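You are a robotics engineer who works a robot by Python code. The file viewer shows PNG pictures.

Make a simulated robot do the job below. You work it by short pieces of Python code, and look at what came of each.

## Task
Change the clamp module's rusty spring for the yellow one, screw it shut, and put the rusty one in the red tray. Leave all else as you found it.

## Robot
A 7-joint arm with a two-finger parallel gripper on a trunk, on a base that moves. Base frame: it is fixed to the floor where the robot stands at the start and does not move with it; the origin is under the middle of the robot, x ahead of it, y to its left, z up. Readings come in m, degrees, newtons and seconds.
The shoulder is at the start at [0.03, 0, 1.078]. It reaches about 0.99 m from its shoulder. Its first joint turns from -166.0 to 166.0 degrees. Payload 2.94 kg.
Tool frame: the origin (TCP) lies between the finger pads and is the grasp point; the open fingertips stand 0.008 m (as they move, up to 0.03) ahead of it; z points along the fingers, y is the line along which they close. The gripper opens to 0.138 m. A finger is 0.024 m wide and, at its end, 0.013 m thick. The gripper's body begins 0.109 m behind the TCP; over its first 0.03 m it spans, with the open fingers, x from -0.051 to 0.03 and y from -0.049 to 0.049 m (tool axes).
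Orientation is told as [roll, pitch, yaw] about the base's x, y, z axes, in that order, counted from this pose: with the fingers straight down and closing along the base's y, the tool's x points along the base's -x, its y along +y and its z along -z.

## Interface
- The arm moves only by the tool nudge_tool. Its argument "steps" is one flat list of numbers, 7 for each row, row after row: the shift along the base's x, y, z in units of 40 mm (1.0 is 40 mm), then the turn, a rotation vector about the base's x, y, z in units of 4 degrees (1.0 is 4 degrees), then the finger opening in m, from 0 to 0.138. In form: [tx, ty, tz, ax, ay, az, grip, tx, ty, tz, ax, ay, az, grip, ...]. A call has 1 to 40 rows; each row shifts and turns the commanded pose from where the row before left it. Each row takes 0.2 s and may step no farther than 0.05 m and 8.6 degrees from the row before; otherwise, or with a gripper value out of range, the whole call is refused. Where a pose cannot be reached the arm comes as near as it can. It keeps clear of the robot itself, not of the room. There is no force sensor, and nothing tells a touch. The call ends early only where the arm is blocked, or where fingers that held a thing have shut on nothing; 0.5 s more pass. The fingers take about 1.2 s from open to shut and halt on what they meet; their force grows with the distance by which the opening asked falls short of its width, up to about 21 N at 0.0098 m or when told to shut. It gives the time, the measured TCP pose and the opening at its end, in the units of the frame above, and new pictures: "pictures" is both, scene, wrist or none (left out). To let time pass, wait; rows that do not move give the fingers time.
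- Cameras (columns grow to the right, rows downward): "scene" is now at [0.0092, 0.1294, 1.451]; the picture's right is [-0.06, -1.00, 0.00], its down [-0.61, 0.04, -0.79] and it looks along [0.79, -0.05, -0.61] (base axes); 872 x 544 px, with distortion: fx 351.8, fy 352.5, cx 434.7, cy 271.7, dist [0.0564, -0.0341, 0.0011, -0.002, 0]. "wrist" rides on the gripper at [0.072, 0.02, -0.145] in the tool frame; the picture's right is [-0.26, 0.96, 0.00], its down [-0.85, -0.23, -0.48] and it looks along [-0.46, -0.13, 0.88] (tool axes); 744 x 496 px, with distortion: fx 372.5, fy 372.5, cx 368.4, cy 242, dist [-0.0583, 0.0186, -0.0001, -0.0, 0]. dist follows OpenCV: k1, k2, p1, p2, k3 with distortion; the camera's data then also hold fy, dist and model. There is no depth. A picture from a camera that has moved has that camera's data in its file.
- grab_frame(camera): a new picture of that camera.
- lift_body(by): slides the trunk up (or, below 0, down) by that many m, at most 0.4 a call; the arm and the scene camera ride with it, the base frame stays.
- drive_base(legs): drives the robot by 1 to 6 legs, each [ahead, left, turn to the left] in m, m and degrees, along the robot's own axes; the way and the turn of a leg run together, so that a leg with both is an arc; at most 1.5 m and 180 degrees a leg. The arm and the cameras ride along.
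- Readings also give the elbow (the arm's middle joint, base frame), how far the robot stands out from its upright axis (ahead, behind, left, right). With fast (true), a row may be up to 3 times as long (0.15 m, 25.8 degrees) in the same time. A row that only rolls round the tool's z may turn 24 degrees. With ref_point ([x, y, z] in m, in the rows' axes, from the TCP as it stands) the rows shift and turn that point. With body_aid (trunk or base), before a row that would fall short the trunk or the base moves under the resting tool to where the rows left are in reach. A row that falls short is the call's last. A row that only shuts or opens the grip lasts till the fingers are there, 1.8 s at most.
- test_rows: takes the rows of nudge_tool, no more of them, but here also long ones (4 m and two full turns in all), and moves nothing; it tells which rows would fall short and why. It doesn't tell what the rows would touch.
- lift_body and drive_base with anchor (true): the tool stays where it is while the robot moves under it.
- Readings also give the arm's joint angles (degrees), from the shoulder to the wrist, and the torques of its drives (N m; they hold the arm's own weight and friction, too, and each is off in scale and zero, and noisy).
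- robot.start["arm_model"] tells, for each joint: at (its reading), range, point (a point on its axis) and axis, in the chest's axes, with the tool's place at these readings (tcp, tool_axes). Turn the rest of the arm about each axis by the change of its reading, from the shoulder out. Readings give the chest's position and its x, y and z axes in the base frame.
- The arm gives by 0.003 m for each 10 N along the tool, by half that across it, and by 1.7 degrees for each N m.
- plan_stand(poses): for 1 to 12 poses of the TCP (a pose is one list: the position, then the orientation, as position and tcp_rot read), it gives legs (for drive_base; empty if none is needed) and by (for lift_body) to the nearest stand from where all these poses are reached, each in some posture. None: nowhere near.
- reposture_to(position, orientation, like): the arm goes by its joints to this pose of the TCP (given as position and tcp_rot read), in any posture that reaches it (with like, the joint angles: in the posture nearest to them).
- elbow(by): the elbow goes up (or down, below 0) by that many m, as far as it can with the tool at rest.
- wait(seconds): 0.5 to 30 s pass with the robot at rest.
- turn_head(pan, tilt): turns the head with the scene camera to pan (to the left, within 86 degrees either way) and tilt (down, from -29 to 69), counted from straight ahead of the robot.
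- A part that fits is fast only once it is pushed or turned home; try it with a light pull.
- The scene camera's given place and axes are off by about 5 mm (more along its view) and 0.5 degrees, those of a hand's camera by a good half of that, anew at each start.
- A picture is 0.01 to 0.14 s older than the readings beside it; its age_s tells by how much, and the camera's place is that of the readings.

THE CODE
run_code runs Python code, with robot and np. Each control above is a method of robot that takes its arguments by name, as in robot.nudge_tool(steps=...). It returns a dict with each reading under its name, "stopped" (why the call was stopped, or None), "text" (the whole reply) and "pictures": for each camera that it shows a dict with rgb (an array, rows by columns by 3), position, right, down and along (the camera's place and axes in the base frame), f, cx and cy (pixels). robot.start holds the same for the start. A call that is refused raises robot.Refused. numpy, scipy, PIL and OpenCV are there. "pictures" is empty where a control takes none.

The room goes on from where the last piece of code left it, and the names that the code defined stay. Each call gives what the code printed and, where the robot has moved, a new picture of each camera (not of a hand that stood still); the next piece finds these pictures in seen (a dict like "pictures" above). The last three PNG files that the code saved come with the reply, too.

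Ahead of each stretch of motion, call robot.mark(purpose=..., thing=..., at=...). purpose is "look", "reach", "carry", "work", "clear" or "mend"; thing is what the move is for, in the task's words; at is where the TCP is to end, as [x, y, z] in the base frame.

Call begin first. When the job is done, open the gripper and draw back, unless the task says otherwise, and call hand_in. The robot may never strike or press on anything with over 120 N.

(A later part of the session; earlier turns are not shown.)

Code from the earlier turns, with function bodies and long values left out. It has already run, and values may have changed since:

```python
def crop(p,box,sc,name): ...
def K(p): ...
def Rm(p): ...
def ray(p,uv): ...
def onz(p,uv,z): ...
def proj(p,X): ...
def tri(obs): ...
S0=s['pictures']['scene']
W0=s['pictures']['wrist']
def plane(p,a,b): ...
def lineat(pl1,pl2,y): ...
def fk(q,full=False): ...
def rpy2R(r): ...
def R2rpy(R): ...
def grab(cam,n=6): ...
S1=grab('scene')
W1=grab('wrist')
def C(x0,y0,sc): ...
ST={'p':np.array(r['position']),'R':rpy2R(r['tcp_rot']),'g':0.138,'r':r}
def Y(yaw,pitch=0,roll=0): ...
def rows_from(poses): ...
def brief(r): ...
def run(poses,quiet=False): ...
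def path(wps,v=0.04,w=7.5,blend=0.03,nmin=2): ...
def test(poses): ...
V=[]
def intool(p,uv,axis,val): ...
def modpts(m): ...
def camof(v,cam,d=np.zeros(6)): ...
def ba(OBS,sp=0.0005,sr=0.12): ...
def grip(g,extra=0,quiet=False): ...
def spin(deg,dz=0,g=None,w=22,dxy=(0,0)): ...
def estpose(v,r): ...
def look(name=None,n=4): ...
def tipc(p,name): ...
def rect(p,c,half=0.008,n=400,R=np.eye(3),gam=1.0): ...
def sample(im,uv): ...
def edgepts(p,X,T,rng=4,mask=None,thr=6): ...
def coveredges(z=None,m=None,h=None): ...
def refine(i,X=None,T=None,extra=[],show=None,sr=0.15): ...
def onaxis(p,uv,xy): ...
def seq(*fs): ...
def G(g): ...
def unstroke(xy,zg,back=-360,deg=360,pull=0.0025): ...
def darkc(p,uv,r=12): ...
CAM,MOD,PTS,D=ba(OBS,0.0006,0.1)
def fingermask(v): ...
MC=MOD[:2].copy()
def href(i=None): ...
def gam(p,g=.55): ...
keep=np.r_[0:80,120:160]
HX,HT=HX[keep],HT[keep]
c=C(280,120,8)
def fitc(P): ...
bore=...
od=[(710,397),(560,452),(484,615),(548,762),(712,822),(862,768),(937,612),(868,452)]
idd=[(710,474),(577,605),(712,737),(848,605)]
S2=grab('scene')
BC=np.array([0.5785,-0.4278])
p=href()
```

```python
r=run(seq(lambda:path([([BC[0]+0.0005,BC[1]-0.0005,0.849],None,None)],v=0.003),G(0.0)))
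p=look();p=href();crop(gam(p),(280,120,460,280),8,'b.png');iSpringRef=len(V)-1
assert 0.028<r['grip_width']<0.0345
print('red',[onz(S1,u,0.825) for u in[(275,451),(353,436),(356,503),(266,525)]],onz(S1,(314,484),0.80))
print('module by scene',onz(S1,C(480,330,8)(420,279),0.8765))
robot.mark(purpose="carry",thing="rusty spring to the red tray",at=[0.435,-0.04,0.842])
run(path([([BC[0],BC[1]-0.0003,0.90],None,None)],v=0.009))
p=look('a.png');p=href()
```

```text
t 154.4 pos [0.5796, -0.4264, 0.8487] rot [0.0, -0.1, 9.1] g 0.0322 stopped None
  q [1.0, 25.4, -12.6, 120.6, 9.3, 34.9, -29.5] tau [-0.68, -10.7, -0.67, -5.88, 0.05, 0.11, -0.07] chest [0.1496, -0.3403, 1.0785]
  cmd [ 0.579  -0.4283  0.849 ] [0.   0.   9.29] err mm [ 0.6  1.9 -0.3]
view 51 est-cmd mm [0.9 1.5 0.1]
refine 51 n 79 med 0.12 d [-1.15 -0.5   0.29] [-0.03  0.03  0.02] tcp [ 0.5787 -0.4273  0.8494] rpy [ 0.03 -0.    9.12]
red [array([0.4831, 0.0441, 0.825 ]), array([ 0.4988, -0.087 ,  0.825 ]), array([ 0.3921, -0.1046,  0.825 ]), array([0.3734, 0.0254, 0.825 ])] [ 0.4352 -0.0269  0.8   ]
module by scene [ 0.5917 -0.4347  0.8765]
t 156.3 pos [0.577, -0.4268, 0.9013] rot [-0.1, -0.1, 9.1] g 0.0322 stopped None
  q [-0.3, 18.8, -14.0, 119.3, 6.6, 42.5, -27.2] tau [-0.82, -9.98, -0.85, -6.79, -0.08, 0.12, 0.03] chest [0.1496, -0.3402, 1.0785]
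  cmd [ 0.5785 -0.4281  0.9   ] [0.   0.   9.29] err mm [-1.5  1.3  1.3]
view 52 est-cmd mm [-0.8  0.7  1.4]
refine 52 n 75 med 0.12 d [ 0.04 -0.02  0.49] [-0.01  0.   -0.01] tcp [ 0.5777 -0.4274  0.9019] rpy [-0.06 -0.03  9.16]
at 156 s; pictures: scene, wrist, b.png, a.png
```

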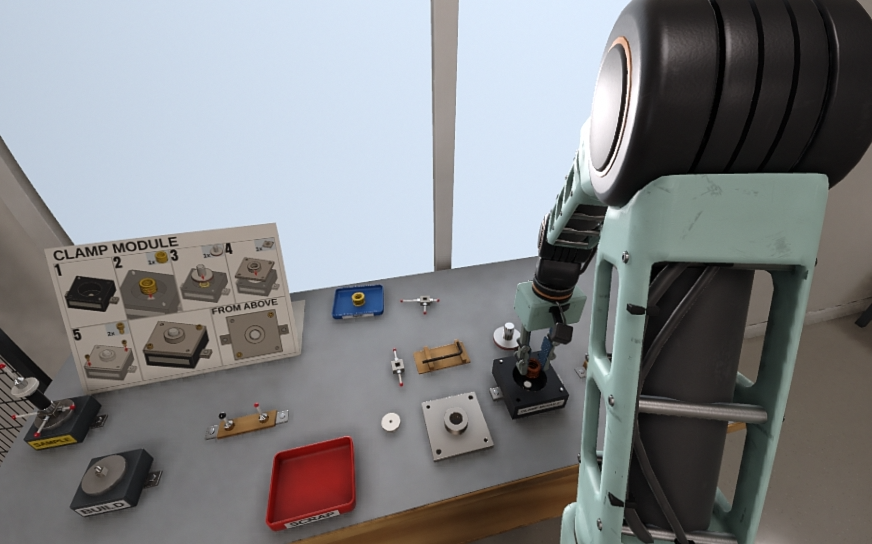

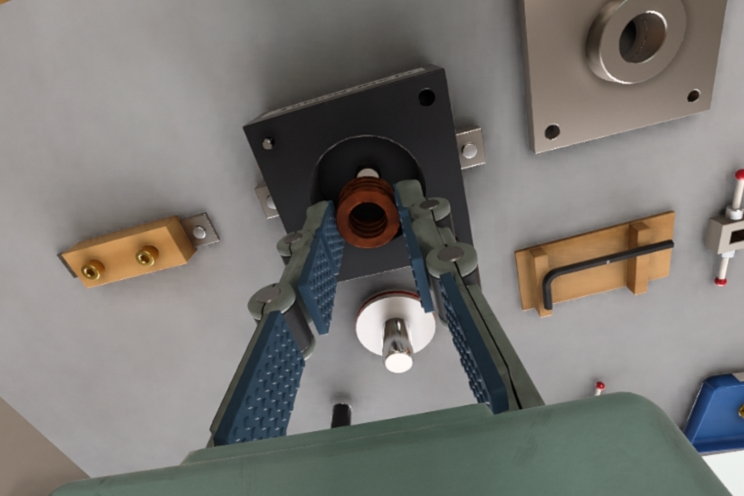

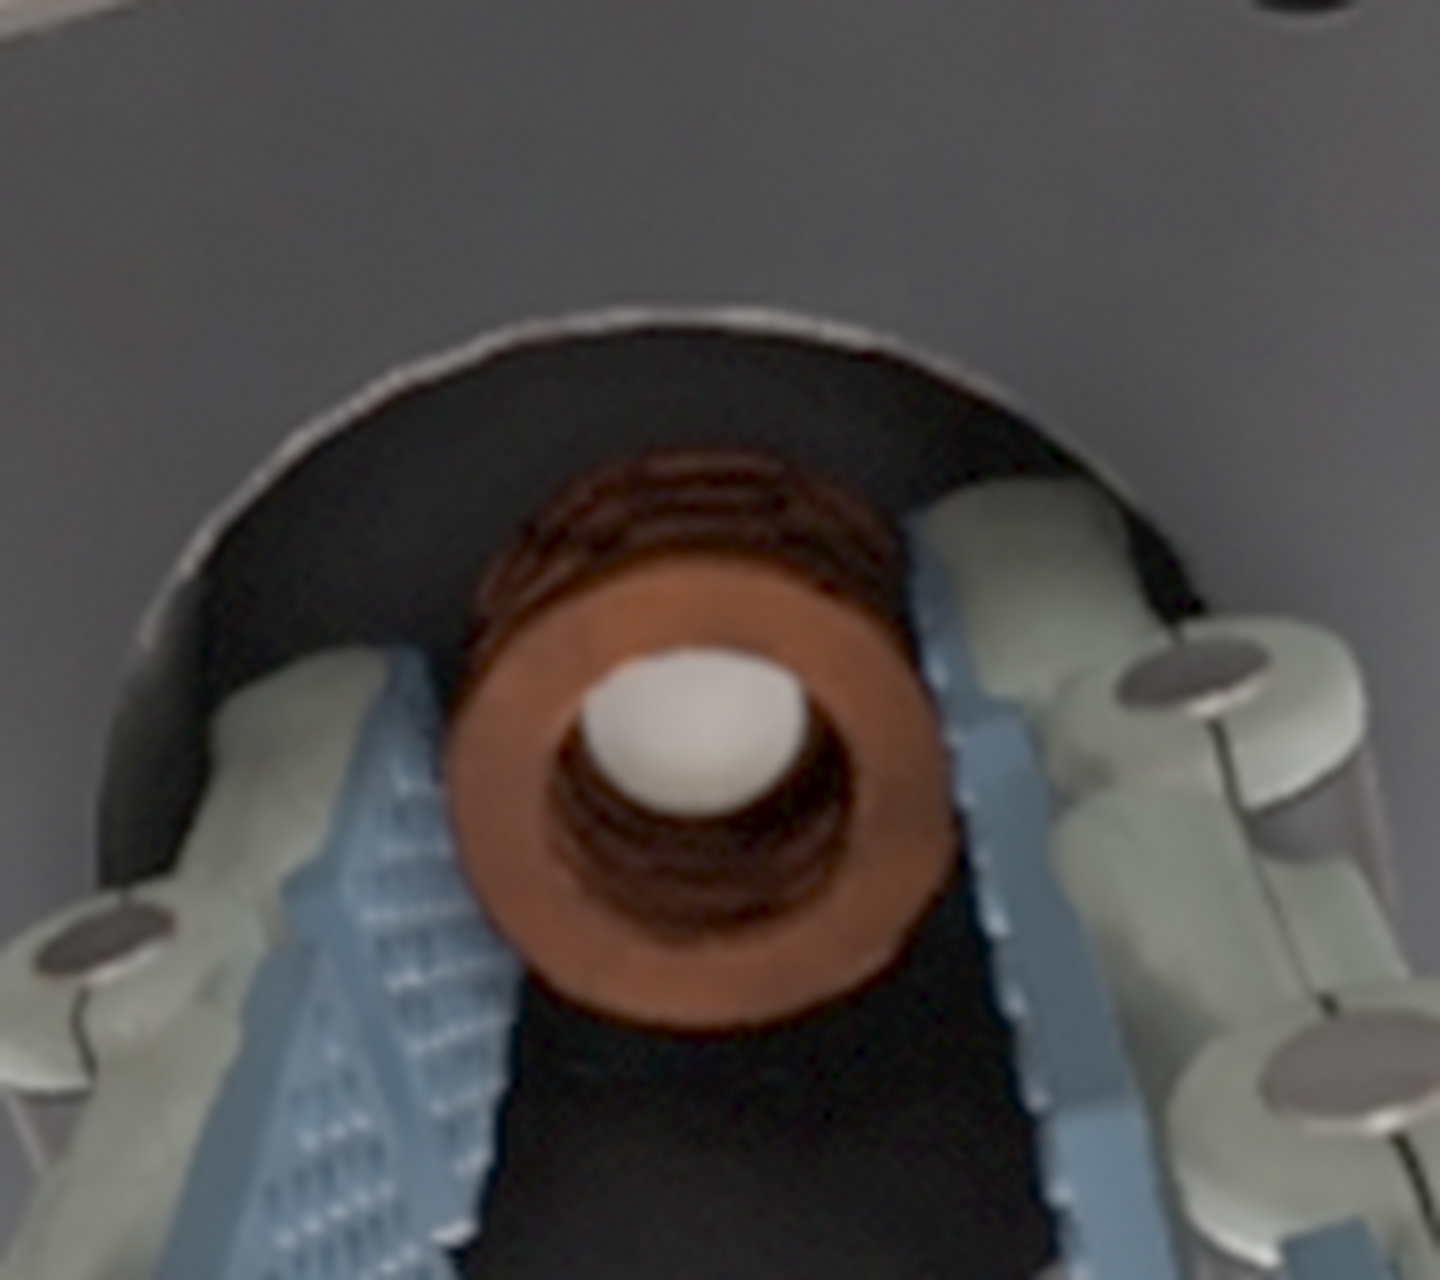

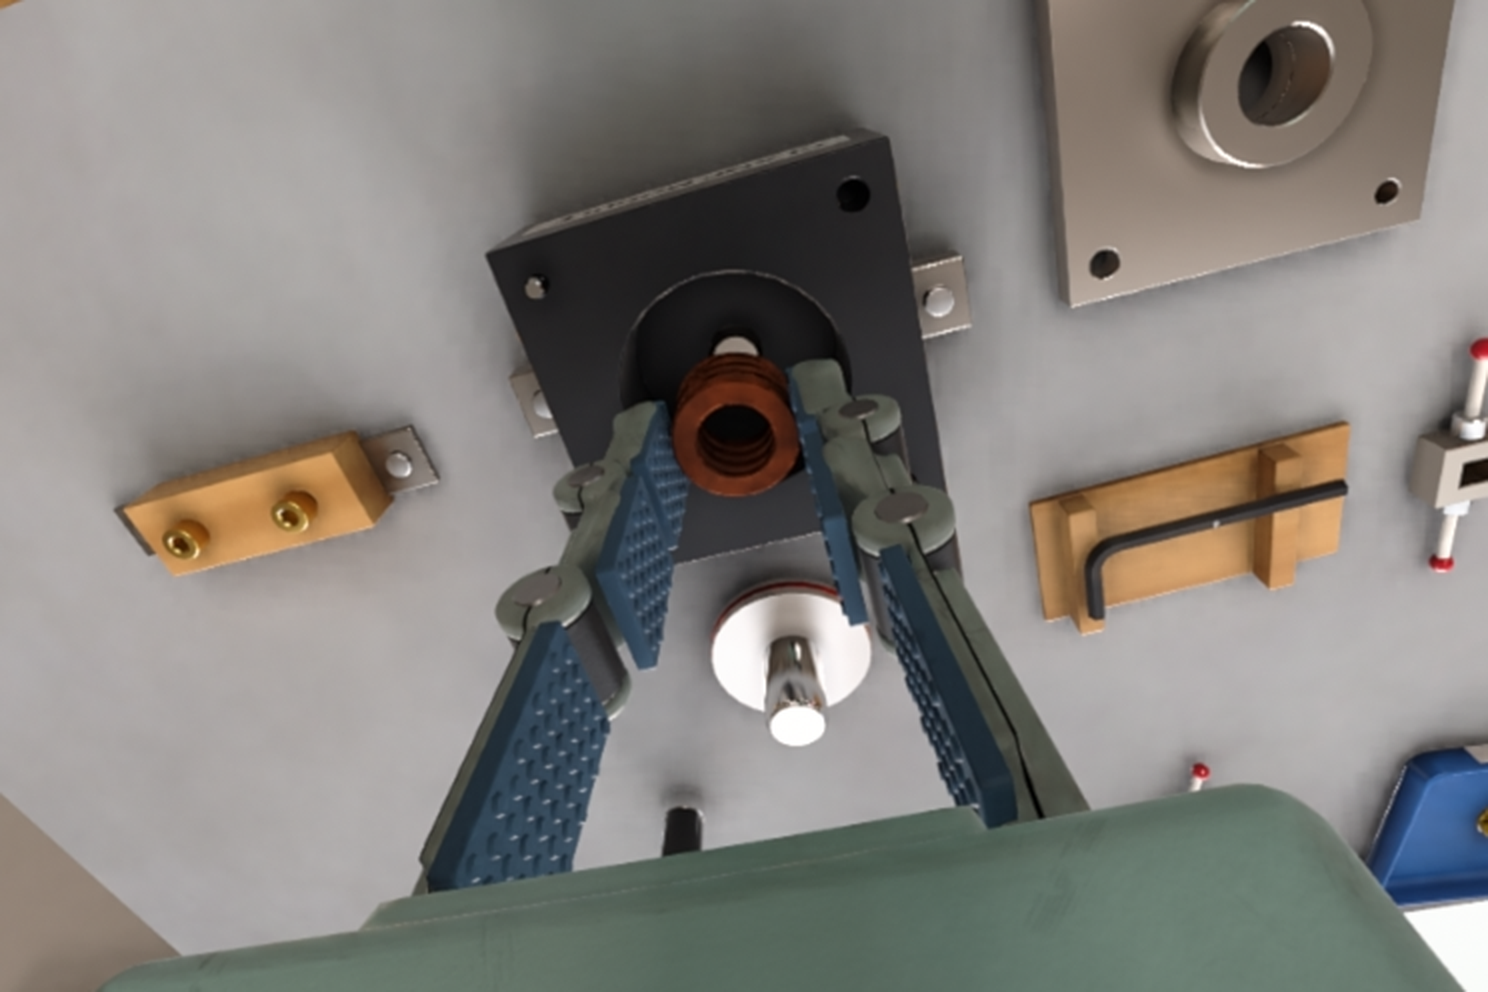

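```python
RT=np.array([0.428,-0.032])
ps=path([([0.55,-0.36,0.912],Y(15),None),([*RT,0.912],Y(30),None),([*RT,0.856],Y(30),None)],v=0.035,blend=0.03)
test(ps);run(ps)
p=look('a.png')
```

```text
every row is in reach
t 160.0 pos [0.4268, -0.0342, 0.8545] rot [0.1, 0.1, 29.9] g 0.0322 stopped None
  q [-44.1, 22.7, 8.5, 123.3, -5.8, 34.3, 26.7] tau [-1.27, -10.62, 0.27, -5.82, -0.11, 0.01, 0.01] chest [0.1497, -0.3403, 1.0785]
  cmd [ 0.428 -0.032  0.856] [ 0.  0. 30.] err mm [-1.2 -2.2 -1.5]
view 53 est-cmd mm [-1.7 -1.8 -1. ]
at 160 s; pictures: scene, wrist, a.png
```

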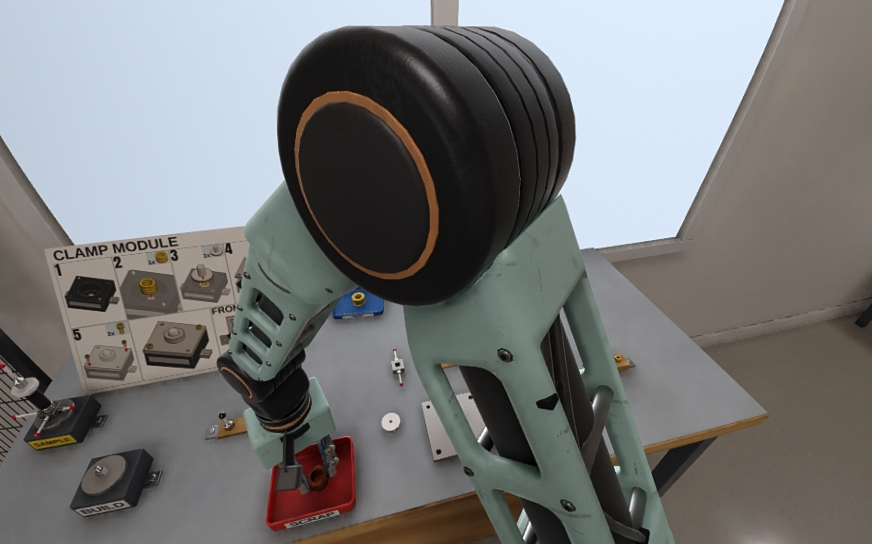

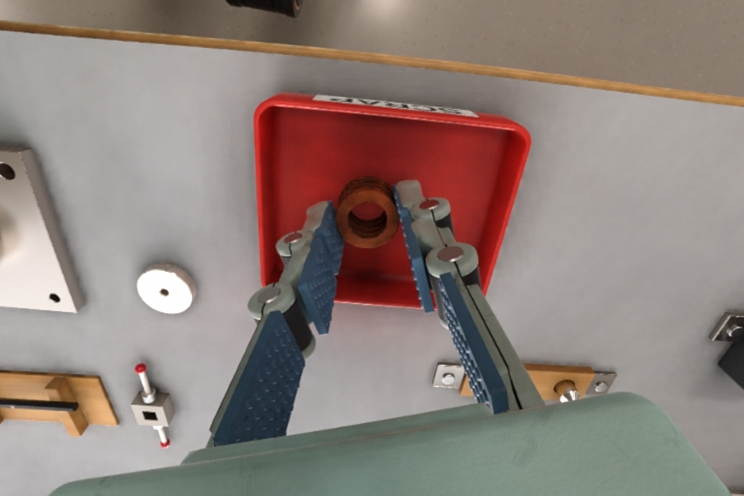

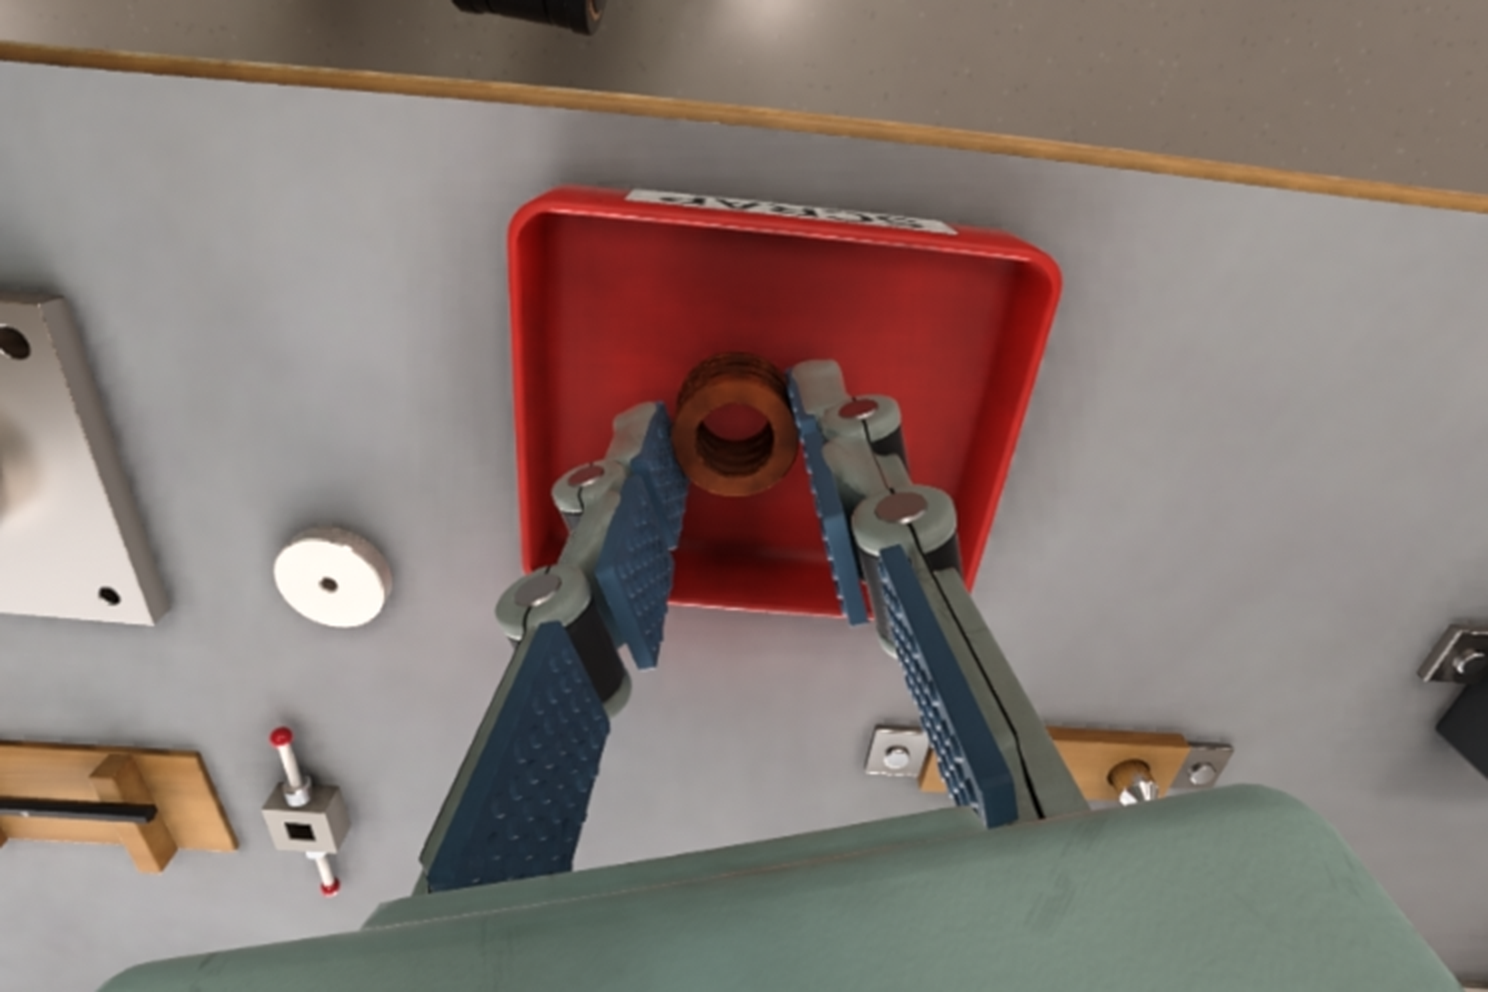

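```python
r=run(path([([*RT,0.8415],None,None)],v=0.005))
p=look('a.png')
cams={i:camof(V[i],CAM) for i in(38,44)}
crop(V[38],(650,330,744,440),10,'b.png')
print(onz(cams[38],(739,395.5),0.821),onz(S1,C(325,275,8)(267,173),0.821))
print('card',onz(S1,(301,354),0.797),onz(S0,(443,303),0.797),tri([(S0,(431,188)),(S1,(276,223))]),onz(S1,(305,301),0.797))
```

```text
t 161.2 pos [0.428, -0.0312, 0.8452] rot [0.0, -0.2, 29.7] g 0.0322 stopped None
  q [-44.5, 24.5, 8.1, 123.0, -6.3, 32.8, 27.3] tau [-1.53, -8.39, 0.42, -3.6, 0.16, -0.09, 0.02] chest [0.1494, -0.3406, 1.0787]
  cmd [ 0.428  -0.032   0.8415] [ 0.  0. 30.] err mm [0.  0.8 3.7]
view 54 est-cmd mm [-0.4  0.9  3.3]
[ 0.8702 -0.0536  0.821 ] [ 0.8848 -0.0537  0.821 ]
card [0.7182 0.0614 0.797 ] [0.7177 0.0616 0.797 ] (array([0.8547, 0.0846, 1.0685]), [array([0.2, 0.8]), array([-0.3, -0.9])]) [0.9025 0.0933 0.797 ]
at 161 s; pictures: scene, wrist, a.png, b.png
```

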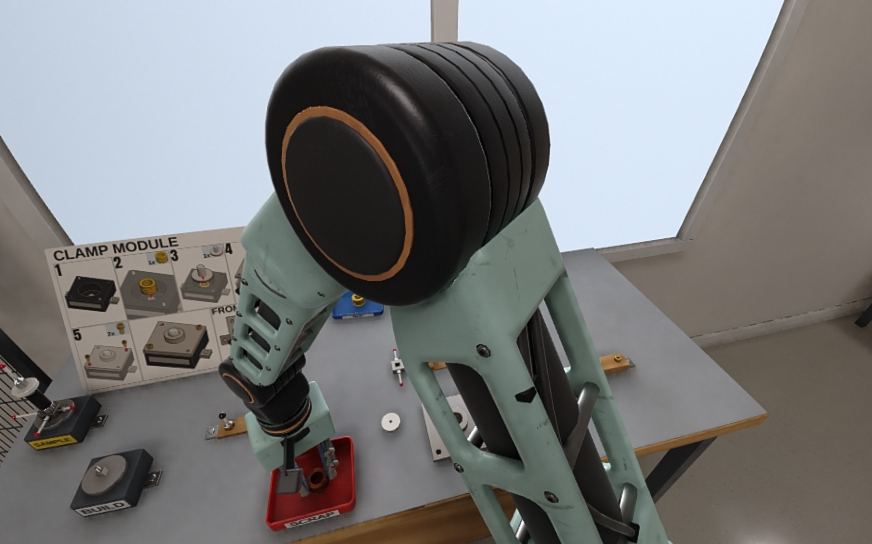

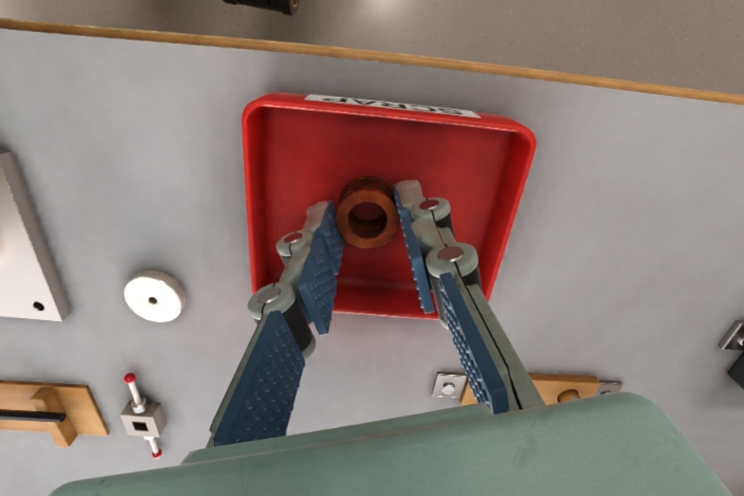

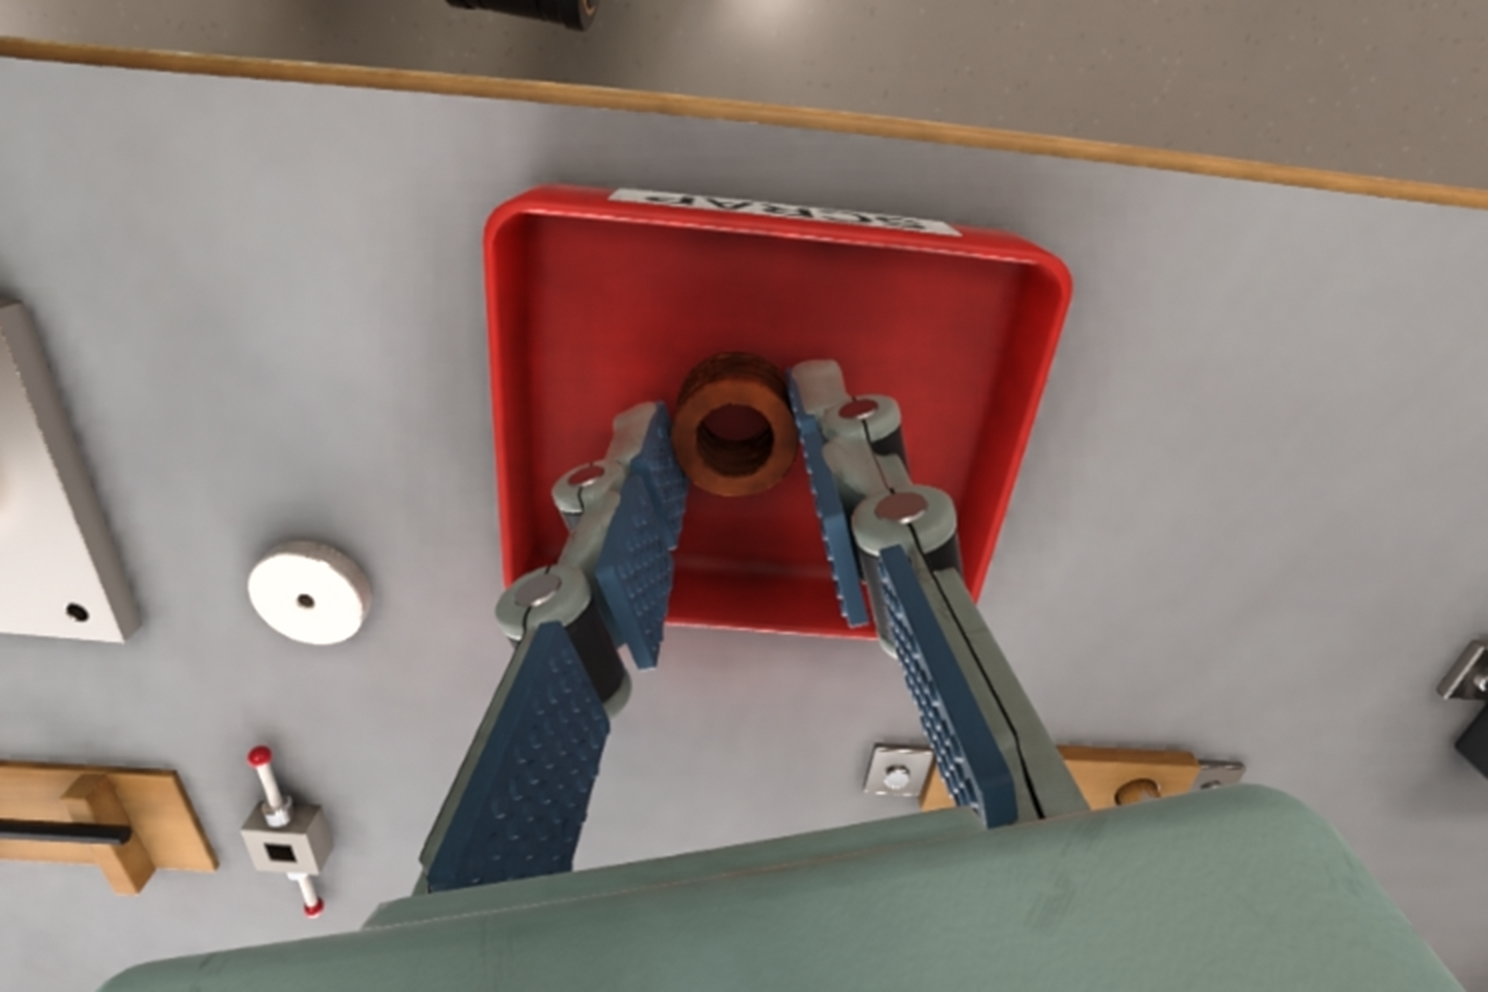

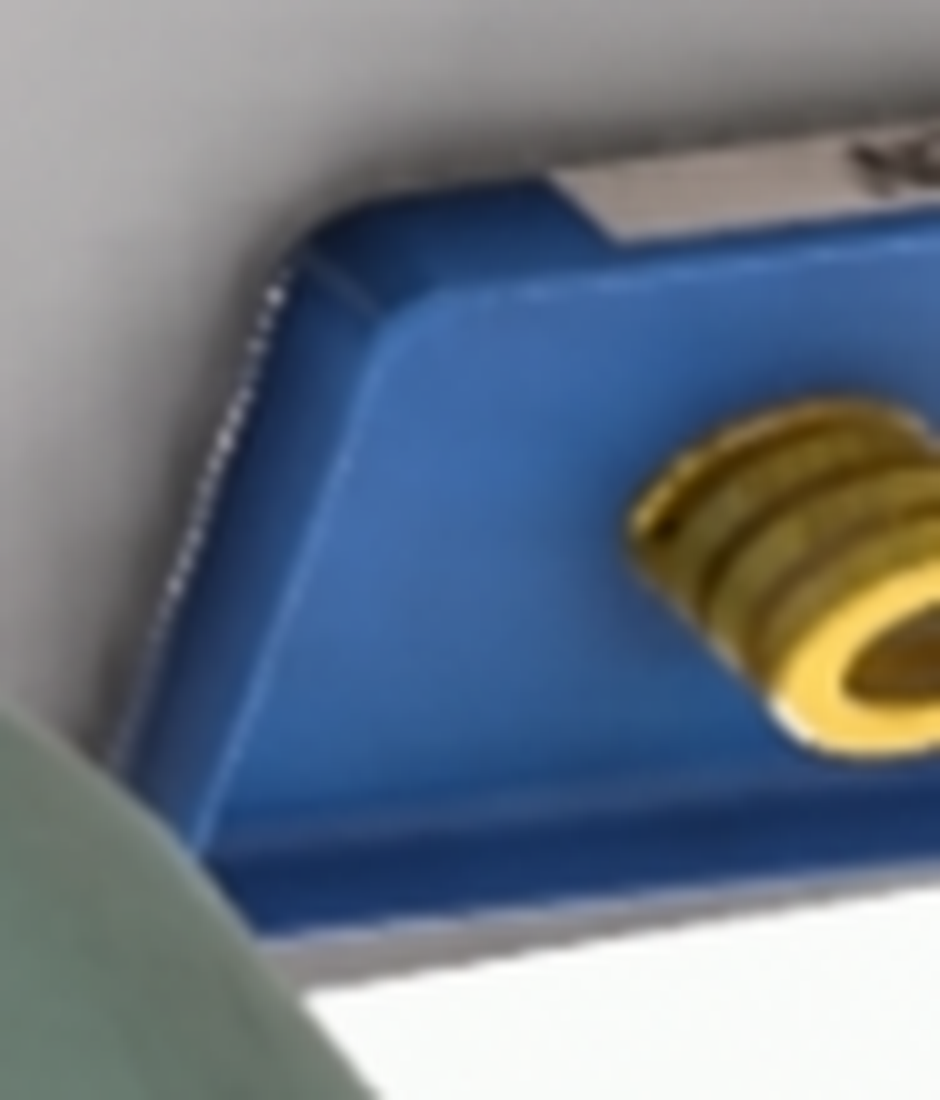

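```python
YS=np.array([0.875,-0.048])
sh=np.array([0.1797,-0.3403]);dr=(YS-sh)/np.linalg.norm(YS-sh)
for back in (0,0.04,0.05,0.06,0.07):
    q=YS-dr*back
    print(back,robot.test_rows(steps=rows_from([(np.array([*RT,0.9]),Y(25),0.05),(np.array([*q,0.89]),Y(22),0.05),(np.array([*q,0.845]),Y(22),0.05)]))['text'])
v1=camof(V[1],CAM);v2=camof(V[2],CAM);v9=camof(V[9],CAM);v53=camof(V[53],CAM)
print('shelf corner',tri([(W0,(252,316)),(W1,(348,245))]),tri([(S0,(714,432)),(S1,(640,490))]))
print('leg foot',tri([(W0,(267,262)),(W1,(345,201))]))
for z in (0,.1,.3,.4,.5):print(z,onz(W1,(475,152),z),onz(W1,(595,120),z),onz(W1,(425,78),z),onz(v53,(275,15),z))
print('chest front',[onz(W1,(682,137),z) for z in (.6,.7,.8,.9)])
crop(W1,(390,0,744,200),4,'a.png');crop(V[33],(600,0,744,300),4,'b.png')
```

```text
0 would fall short: row 2, 3 (row 2: the arm is stretched; short by 0.052 m and 0.0 degrees; no clear posture reaches the last pose from here; it does with the base 0.071 m ahead and 0.071 to the left; it does with the tool turned by [28.0, -12.0, 0.0] degrees about the base axes; with body_aid the robot looks for a place from which the rows are in reach)
0.04 would fall short: row 2 (row 2: the arm is stretched; short by 0.008 m and 0.0 degrees; another posture of the arm reaches the last pose; with body_aid the robot looks for a place from which the rows are in reach)
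0.05 every row is in reach
0.06 every row is in reach
0.07 every row is in reach
shelf corner (array([ 0.5531, -0.8156,  0.2772]), [array([-0.2, -0.3]), array([0.3, 0.3])]) (array([ 0.5716, -0.8458,  0.2961]), [array([1.4, 1.2]), array([-1.4, -1.6])])
leg foot (array([ 0.5212, -0.8328, -0.0171]), [array([-0.2, -0.2]), array([0.2, 0.2])])
0 [ 0.4689 -0.3852  0.    ] [ 0.4679 -0.0055  0.    ] [ 0.2142 -0.4924  0.    ] [ 0.347  -0.2791  0.    ]
0.1 [ 0.4424 -0.4072  0.1   ] [ 0.4415 -0.0595  0.1   ] [ 0.2092 -0.5053  0.1   ] [ 0.3474 -0.2565  0.1   ]
0.3 [ 0.3894 -0.451   0.3   ] [ 0.3887 -0.1674  0.3   ] [ 0.1991 -0.5311  0.3   ] [ 0.348  -0.2113  0.3   ]
0.4 [ 0.3629 -0.4729  0.4   ] [ 0.3622 -0.2213  0.4   ] [ 0.1941 -0.5439  0.4   ] [ 0.3484 -0.1887  0.4   ]
0.5 [ 0.3364 -0.4949  0.5   ] [ 0.3358 -0.2753  0.5   ] [ 0.1891 -0.5568  0.5   ] [ 0.3487 -0.1662  0.5   ]
chest front [array([ 0.3716, -0.1936,  0.6   ]), array([ 0.3345, -0.2708,  0.7   ]), array([ 0.2975, -0.3479,  0.8   ]), array([ 0.2604, -0.425 ,  0.9   ])]
at 161 s; pictures: scene, wrist, a.png, b.png
```

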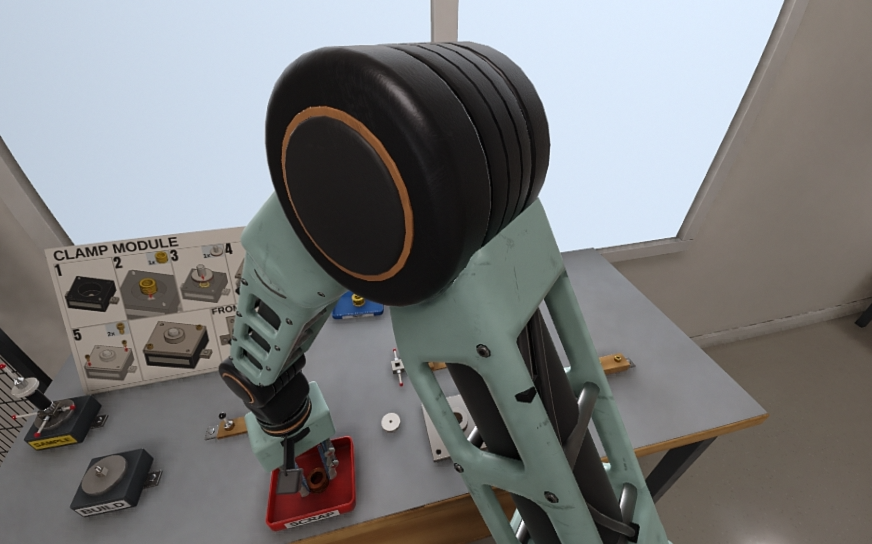

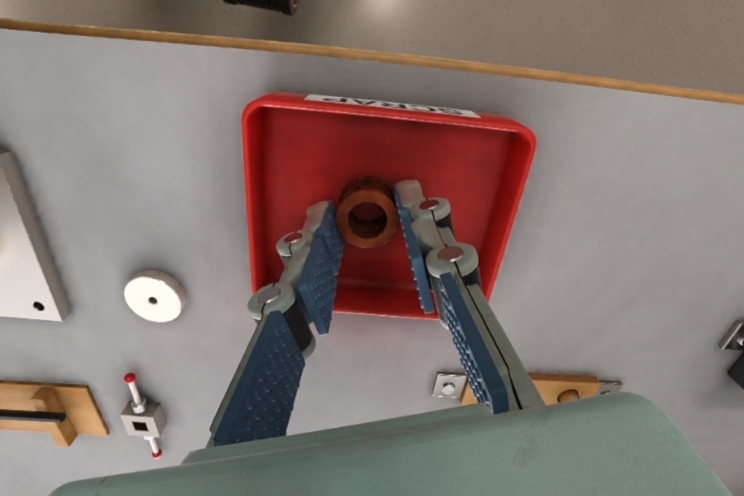

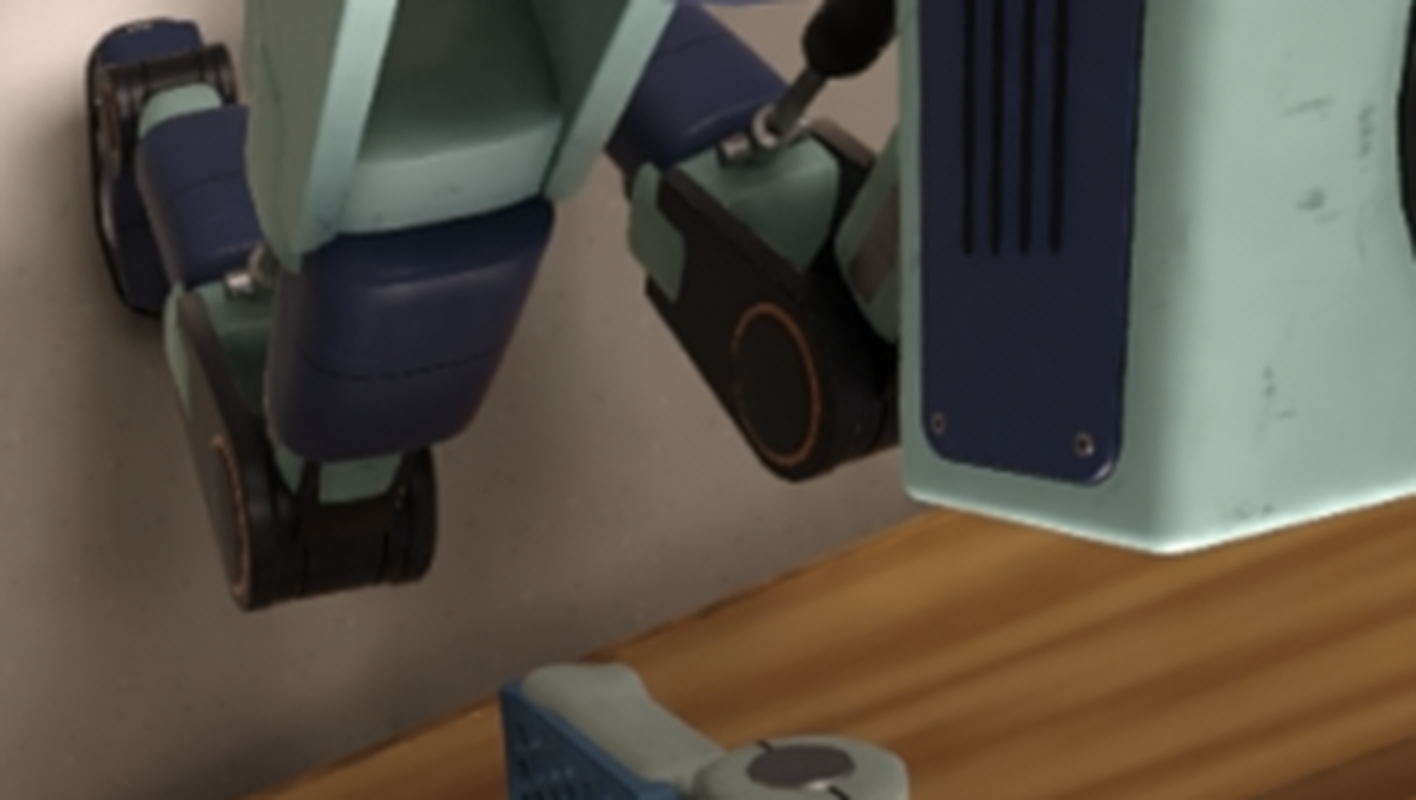

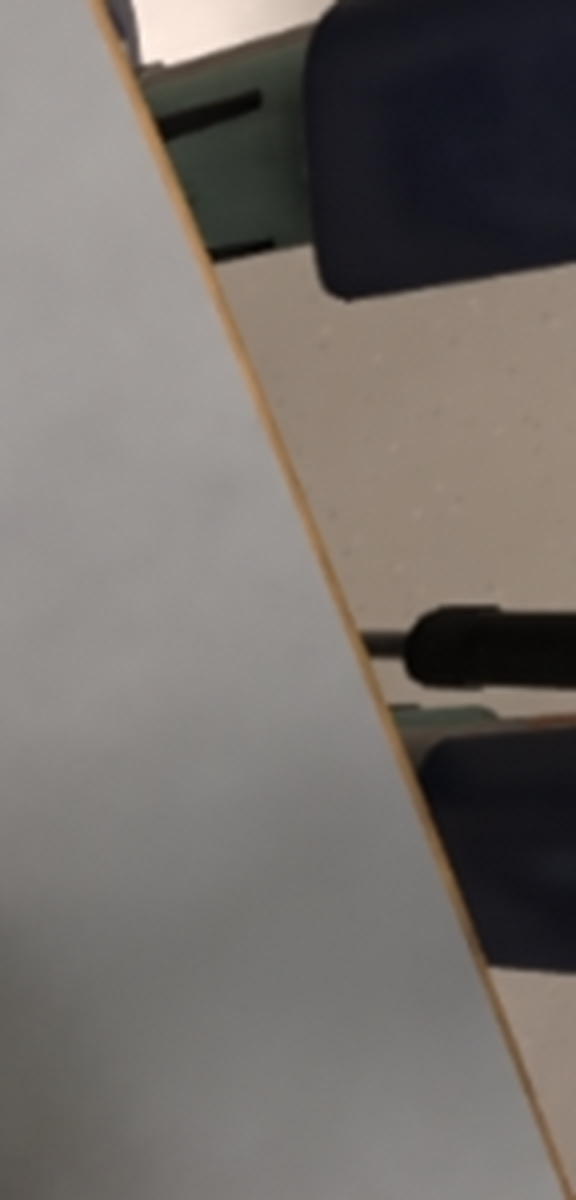

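```python
robot.mark(purpose="clear",thing="rusty spring",at=[*RT,0.9])
grip(0.05)
run(path([([*RT,0.905],None,None),([0.52,-0.04,0.925],Y(25),None)],v=0.03,blend=0.025))
robot.mark(purpose="reach",thing="yellow spring",at=[*YS,0.845])
before=np.array(ST['r']['position'])
r=robot.drive_base(legs=[[0.008,0.13,0]],anchor=True);print(r['text']);ST['r']=r
p=look();S3=grab('scene')
```

```text
t 162.0 pos [0.4269, -0.0311, 0.8391] rot [0.0, -0.2, 29.7] g 0.0504 stopped None
  q [-44.8, 24.8, 8.0, 123.3, -6.5, 32.1, 27.5] tau [-0.78, -11.21, 0.37, -5.34, 0.01, 0.07, -0.06] chest [0.1496, -0.3402, 1.0785]
  cmd [ 0.428  -0.032   0.8415] [ 0.  0. 30.] err mm [-1.1  0.9 -2.4]
t 164.0 pos [0.5206, -0.0393, 0.9244] rot [-0.2, -0.1, 24.9] g 0.0504 stopped None
  q [-36.6, 22.2, 6.5, 108.7, -3.6, 49.3, 19.7] tau [-1.3, -11.9, 0.18, -6.65, -0.1, 0.02, 0.01] chest [0.1497, -0.3402, 1.0785]
  cmd [ 0.52  -0.04   0.925] [ 0.  0. 25.] err mm [ 0.6  0.7 -0.6]
time: 167.2
position: [0.5199, -0.0421, 0.9244]
tcp_rot: [-0.2, -0.2, 24.9]
grip_width: 0.0504
joint angles: [-24.7, 11.4, 3.5, 124.6, -1.3, 43.9, 3.8]
joint torques: [-0.77, -8.83, 0.01, -6.46, 0.06, 0.09, -0.09]
elbow: [0.2834, -0.1678, 1.4246]
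trunk travel left (down, up): [-0.299, 0.155]
robot x, y, heading: [0.1577, -0.218, -0.5]
stands out: [0.413, 0.283, 0.283, 0.283]
chest position: [0.1575, -0.2147, 1.0775]
chest axes: [[1.0, -0.0046, -0.0001], [0.0046, 1.0, 0.0003], [0.0001, -0.0003, 1.0]]
head pan, tilt: [-3.6, 37.5]
view 55 est-cmd mm [-1.1 -2.3 -0.3]
at 167 s; pictures: scene, wrist
```

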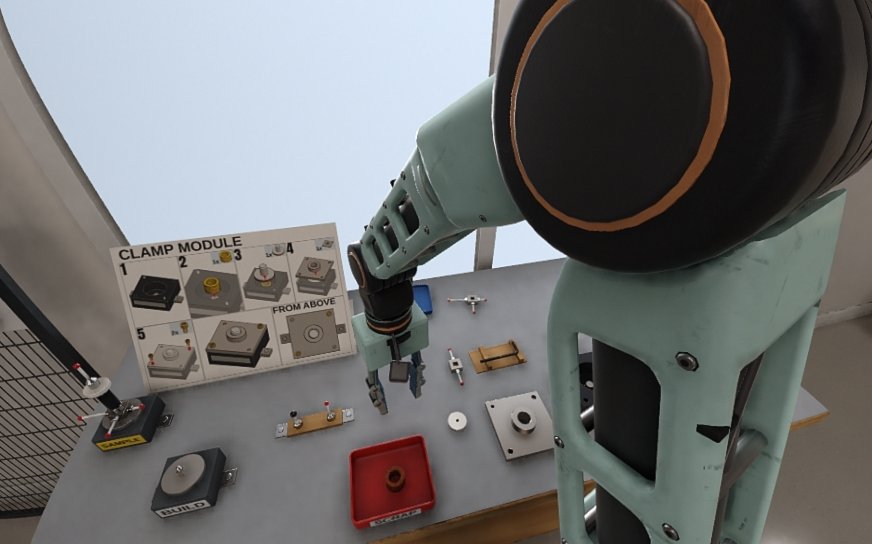

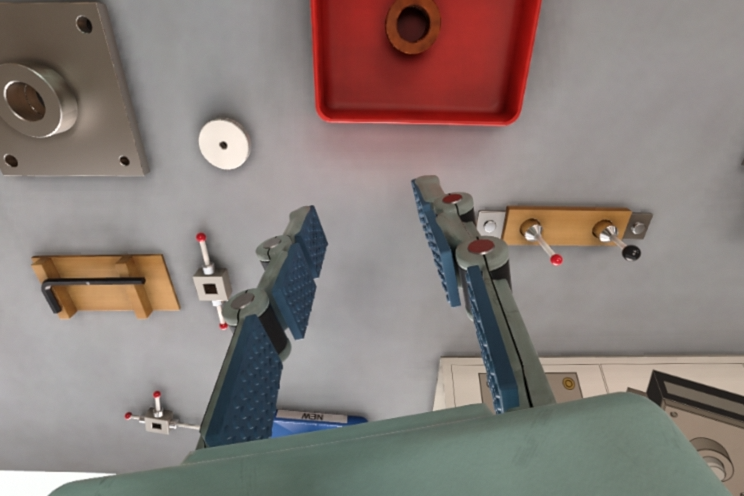

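```python
ST['p']=ST['p']+np.array([-0.0005,-0.002,-0.0003])
print('ball check',onz(p,(201.5,236.5),PTS['ball'][2]),PTS['ball'],'card corner',onz(p,(440,358),0.797))
ps=path([([0.72,-0.058,0.92],Y(16,-2),None),([0.858,-0.052,0.885],Y(13,-4),None)],v=0.035)
test(ps+[(np.array([*YS,0.845]),Y(13,-4),0.05)]);run(ps)
p=look('a.png');crop(p,(280,120,460,280),8,'b.png')
```

```text
ball check [ 0.6042 -0.1668  0.8013] [ 0.6034 -0.1653  0.8013] card corner [0.708  0.0643 0.797 ]
every row is in reach
t 170.0 pos [0.8575, -0.0529, 0.8837] rot [-0.1, -4.1, 12.8] g 0.0504 stopped None
  q [-14.2, 59.2, -0.9, 49.2, 0.6, 67.5, 0.4] tau [-1.11, -19.57, -0.39, -8.25, -0.09, -0.04, -0.05] chest [0.1574, -0.2144, 1.0775]
  cmd [ 0.858 -0.052  0.885] [-0. -4. 13.] err mm [-0.5 -0.9 -1.3]
view 56 est-cmd mm [-0.4 -1.5 -1.8]
at 170 s; pictures: scene, wrist, a.png, b.png
```

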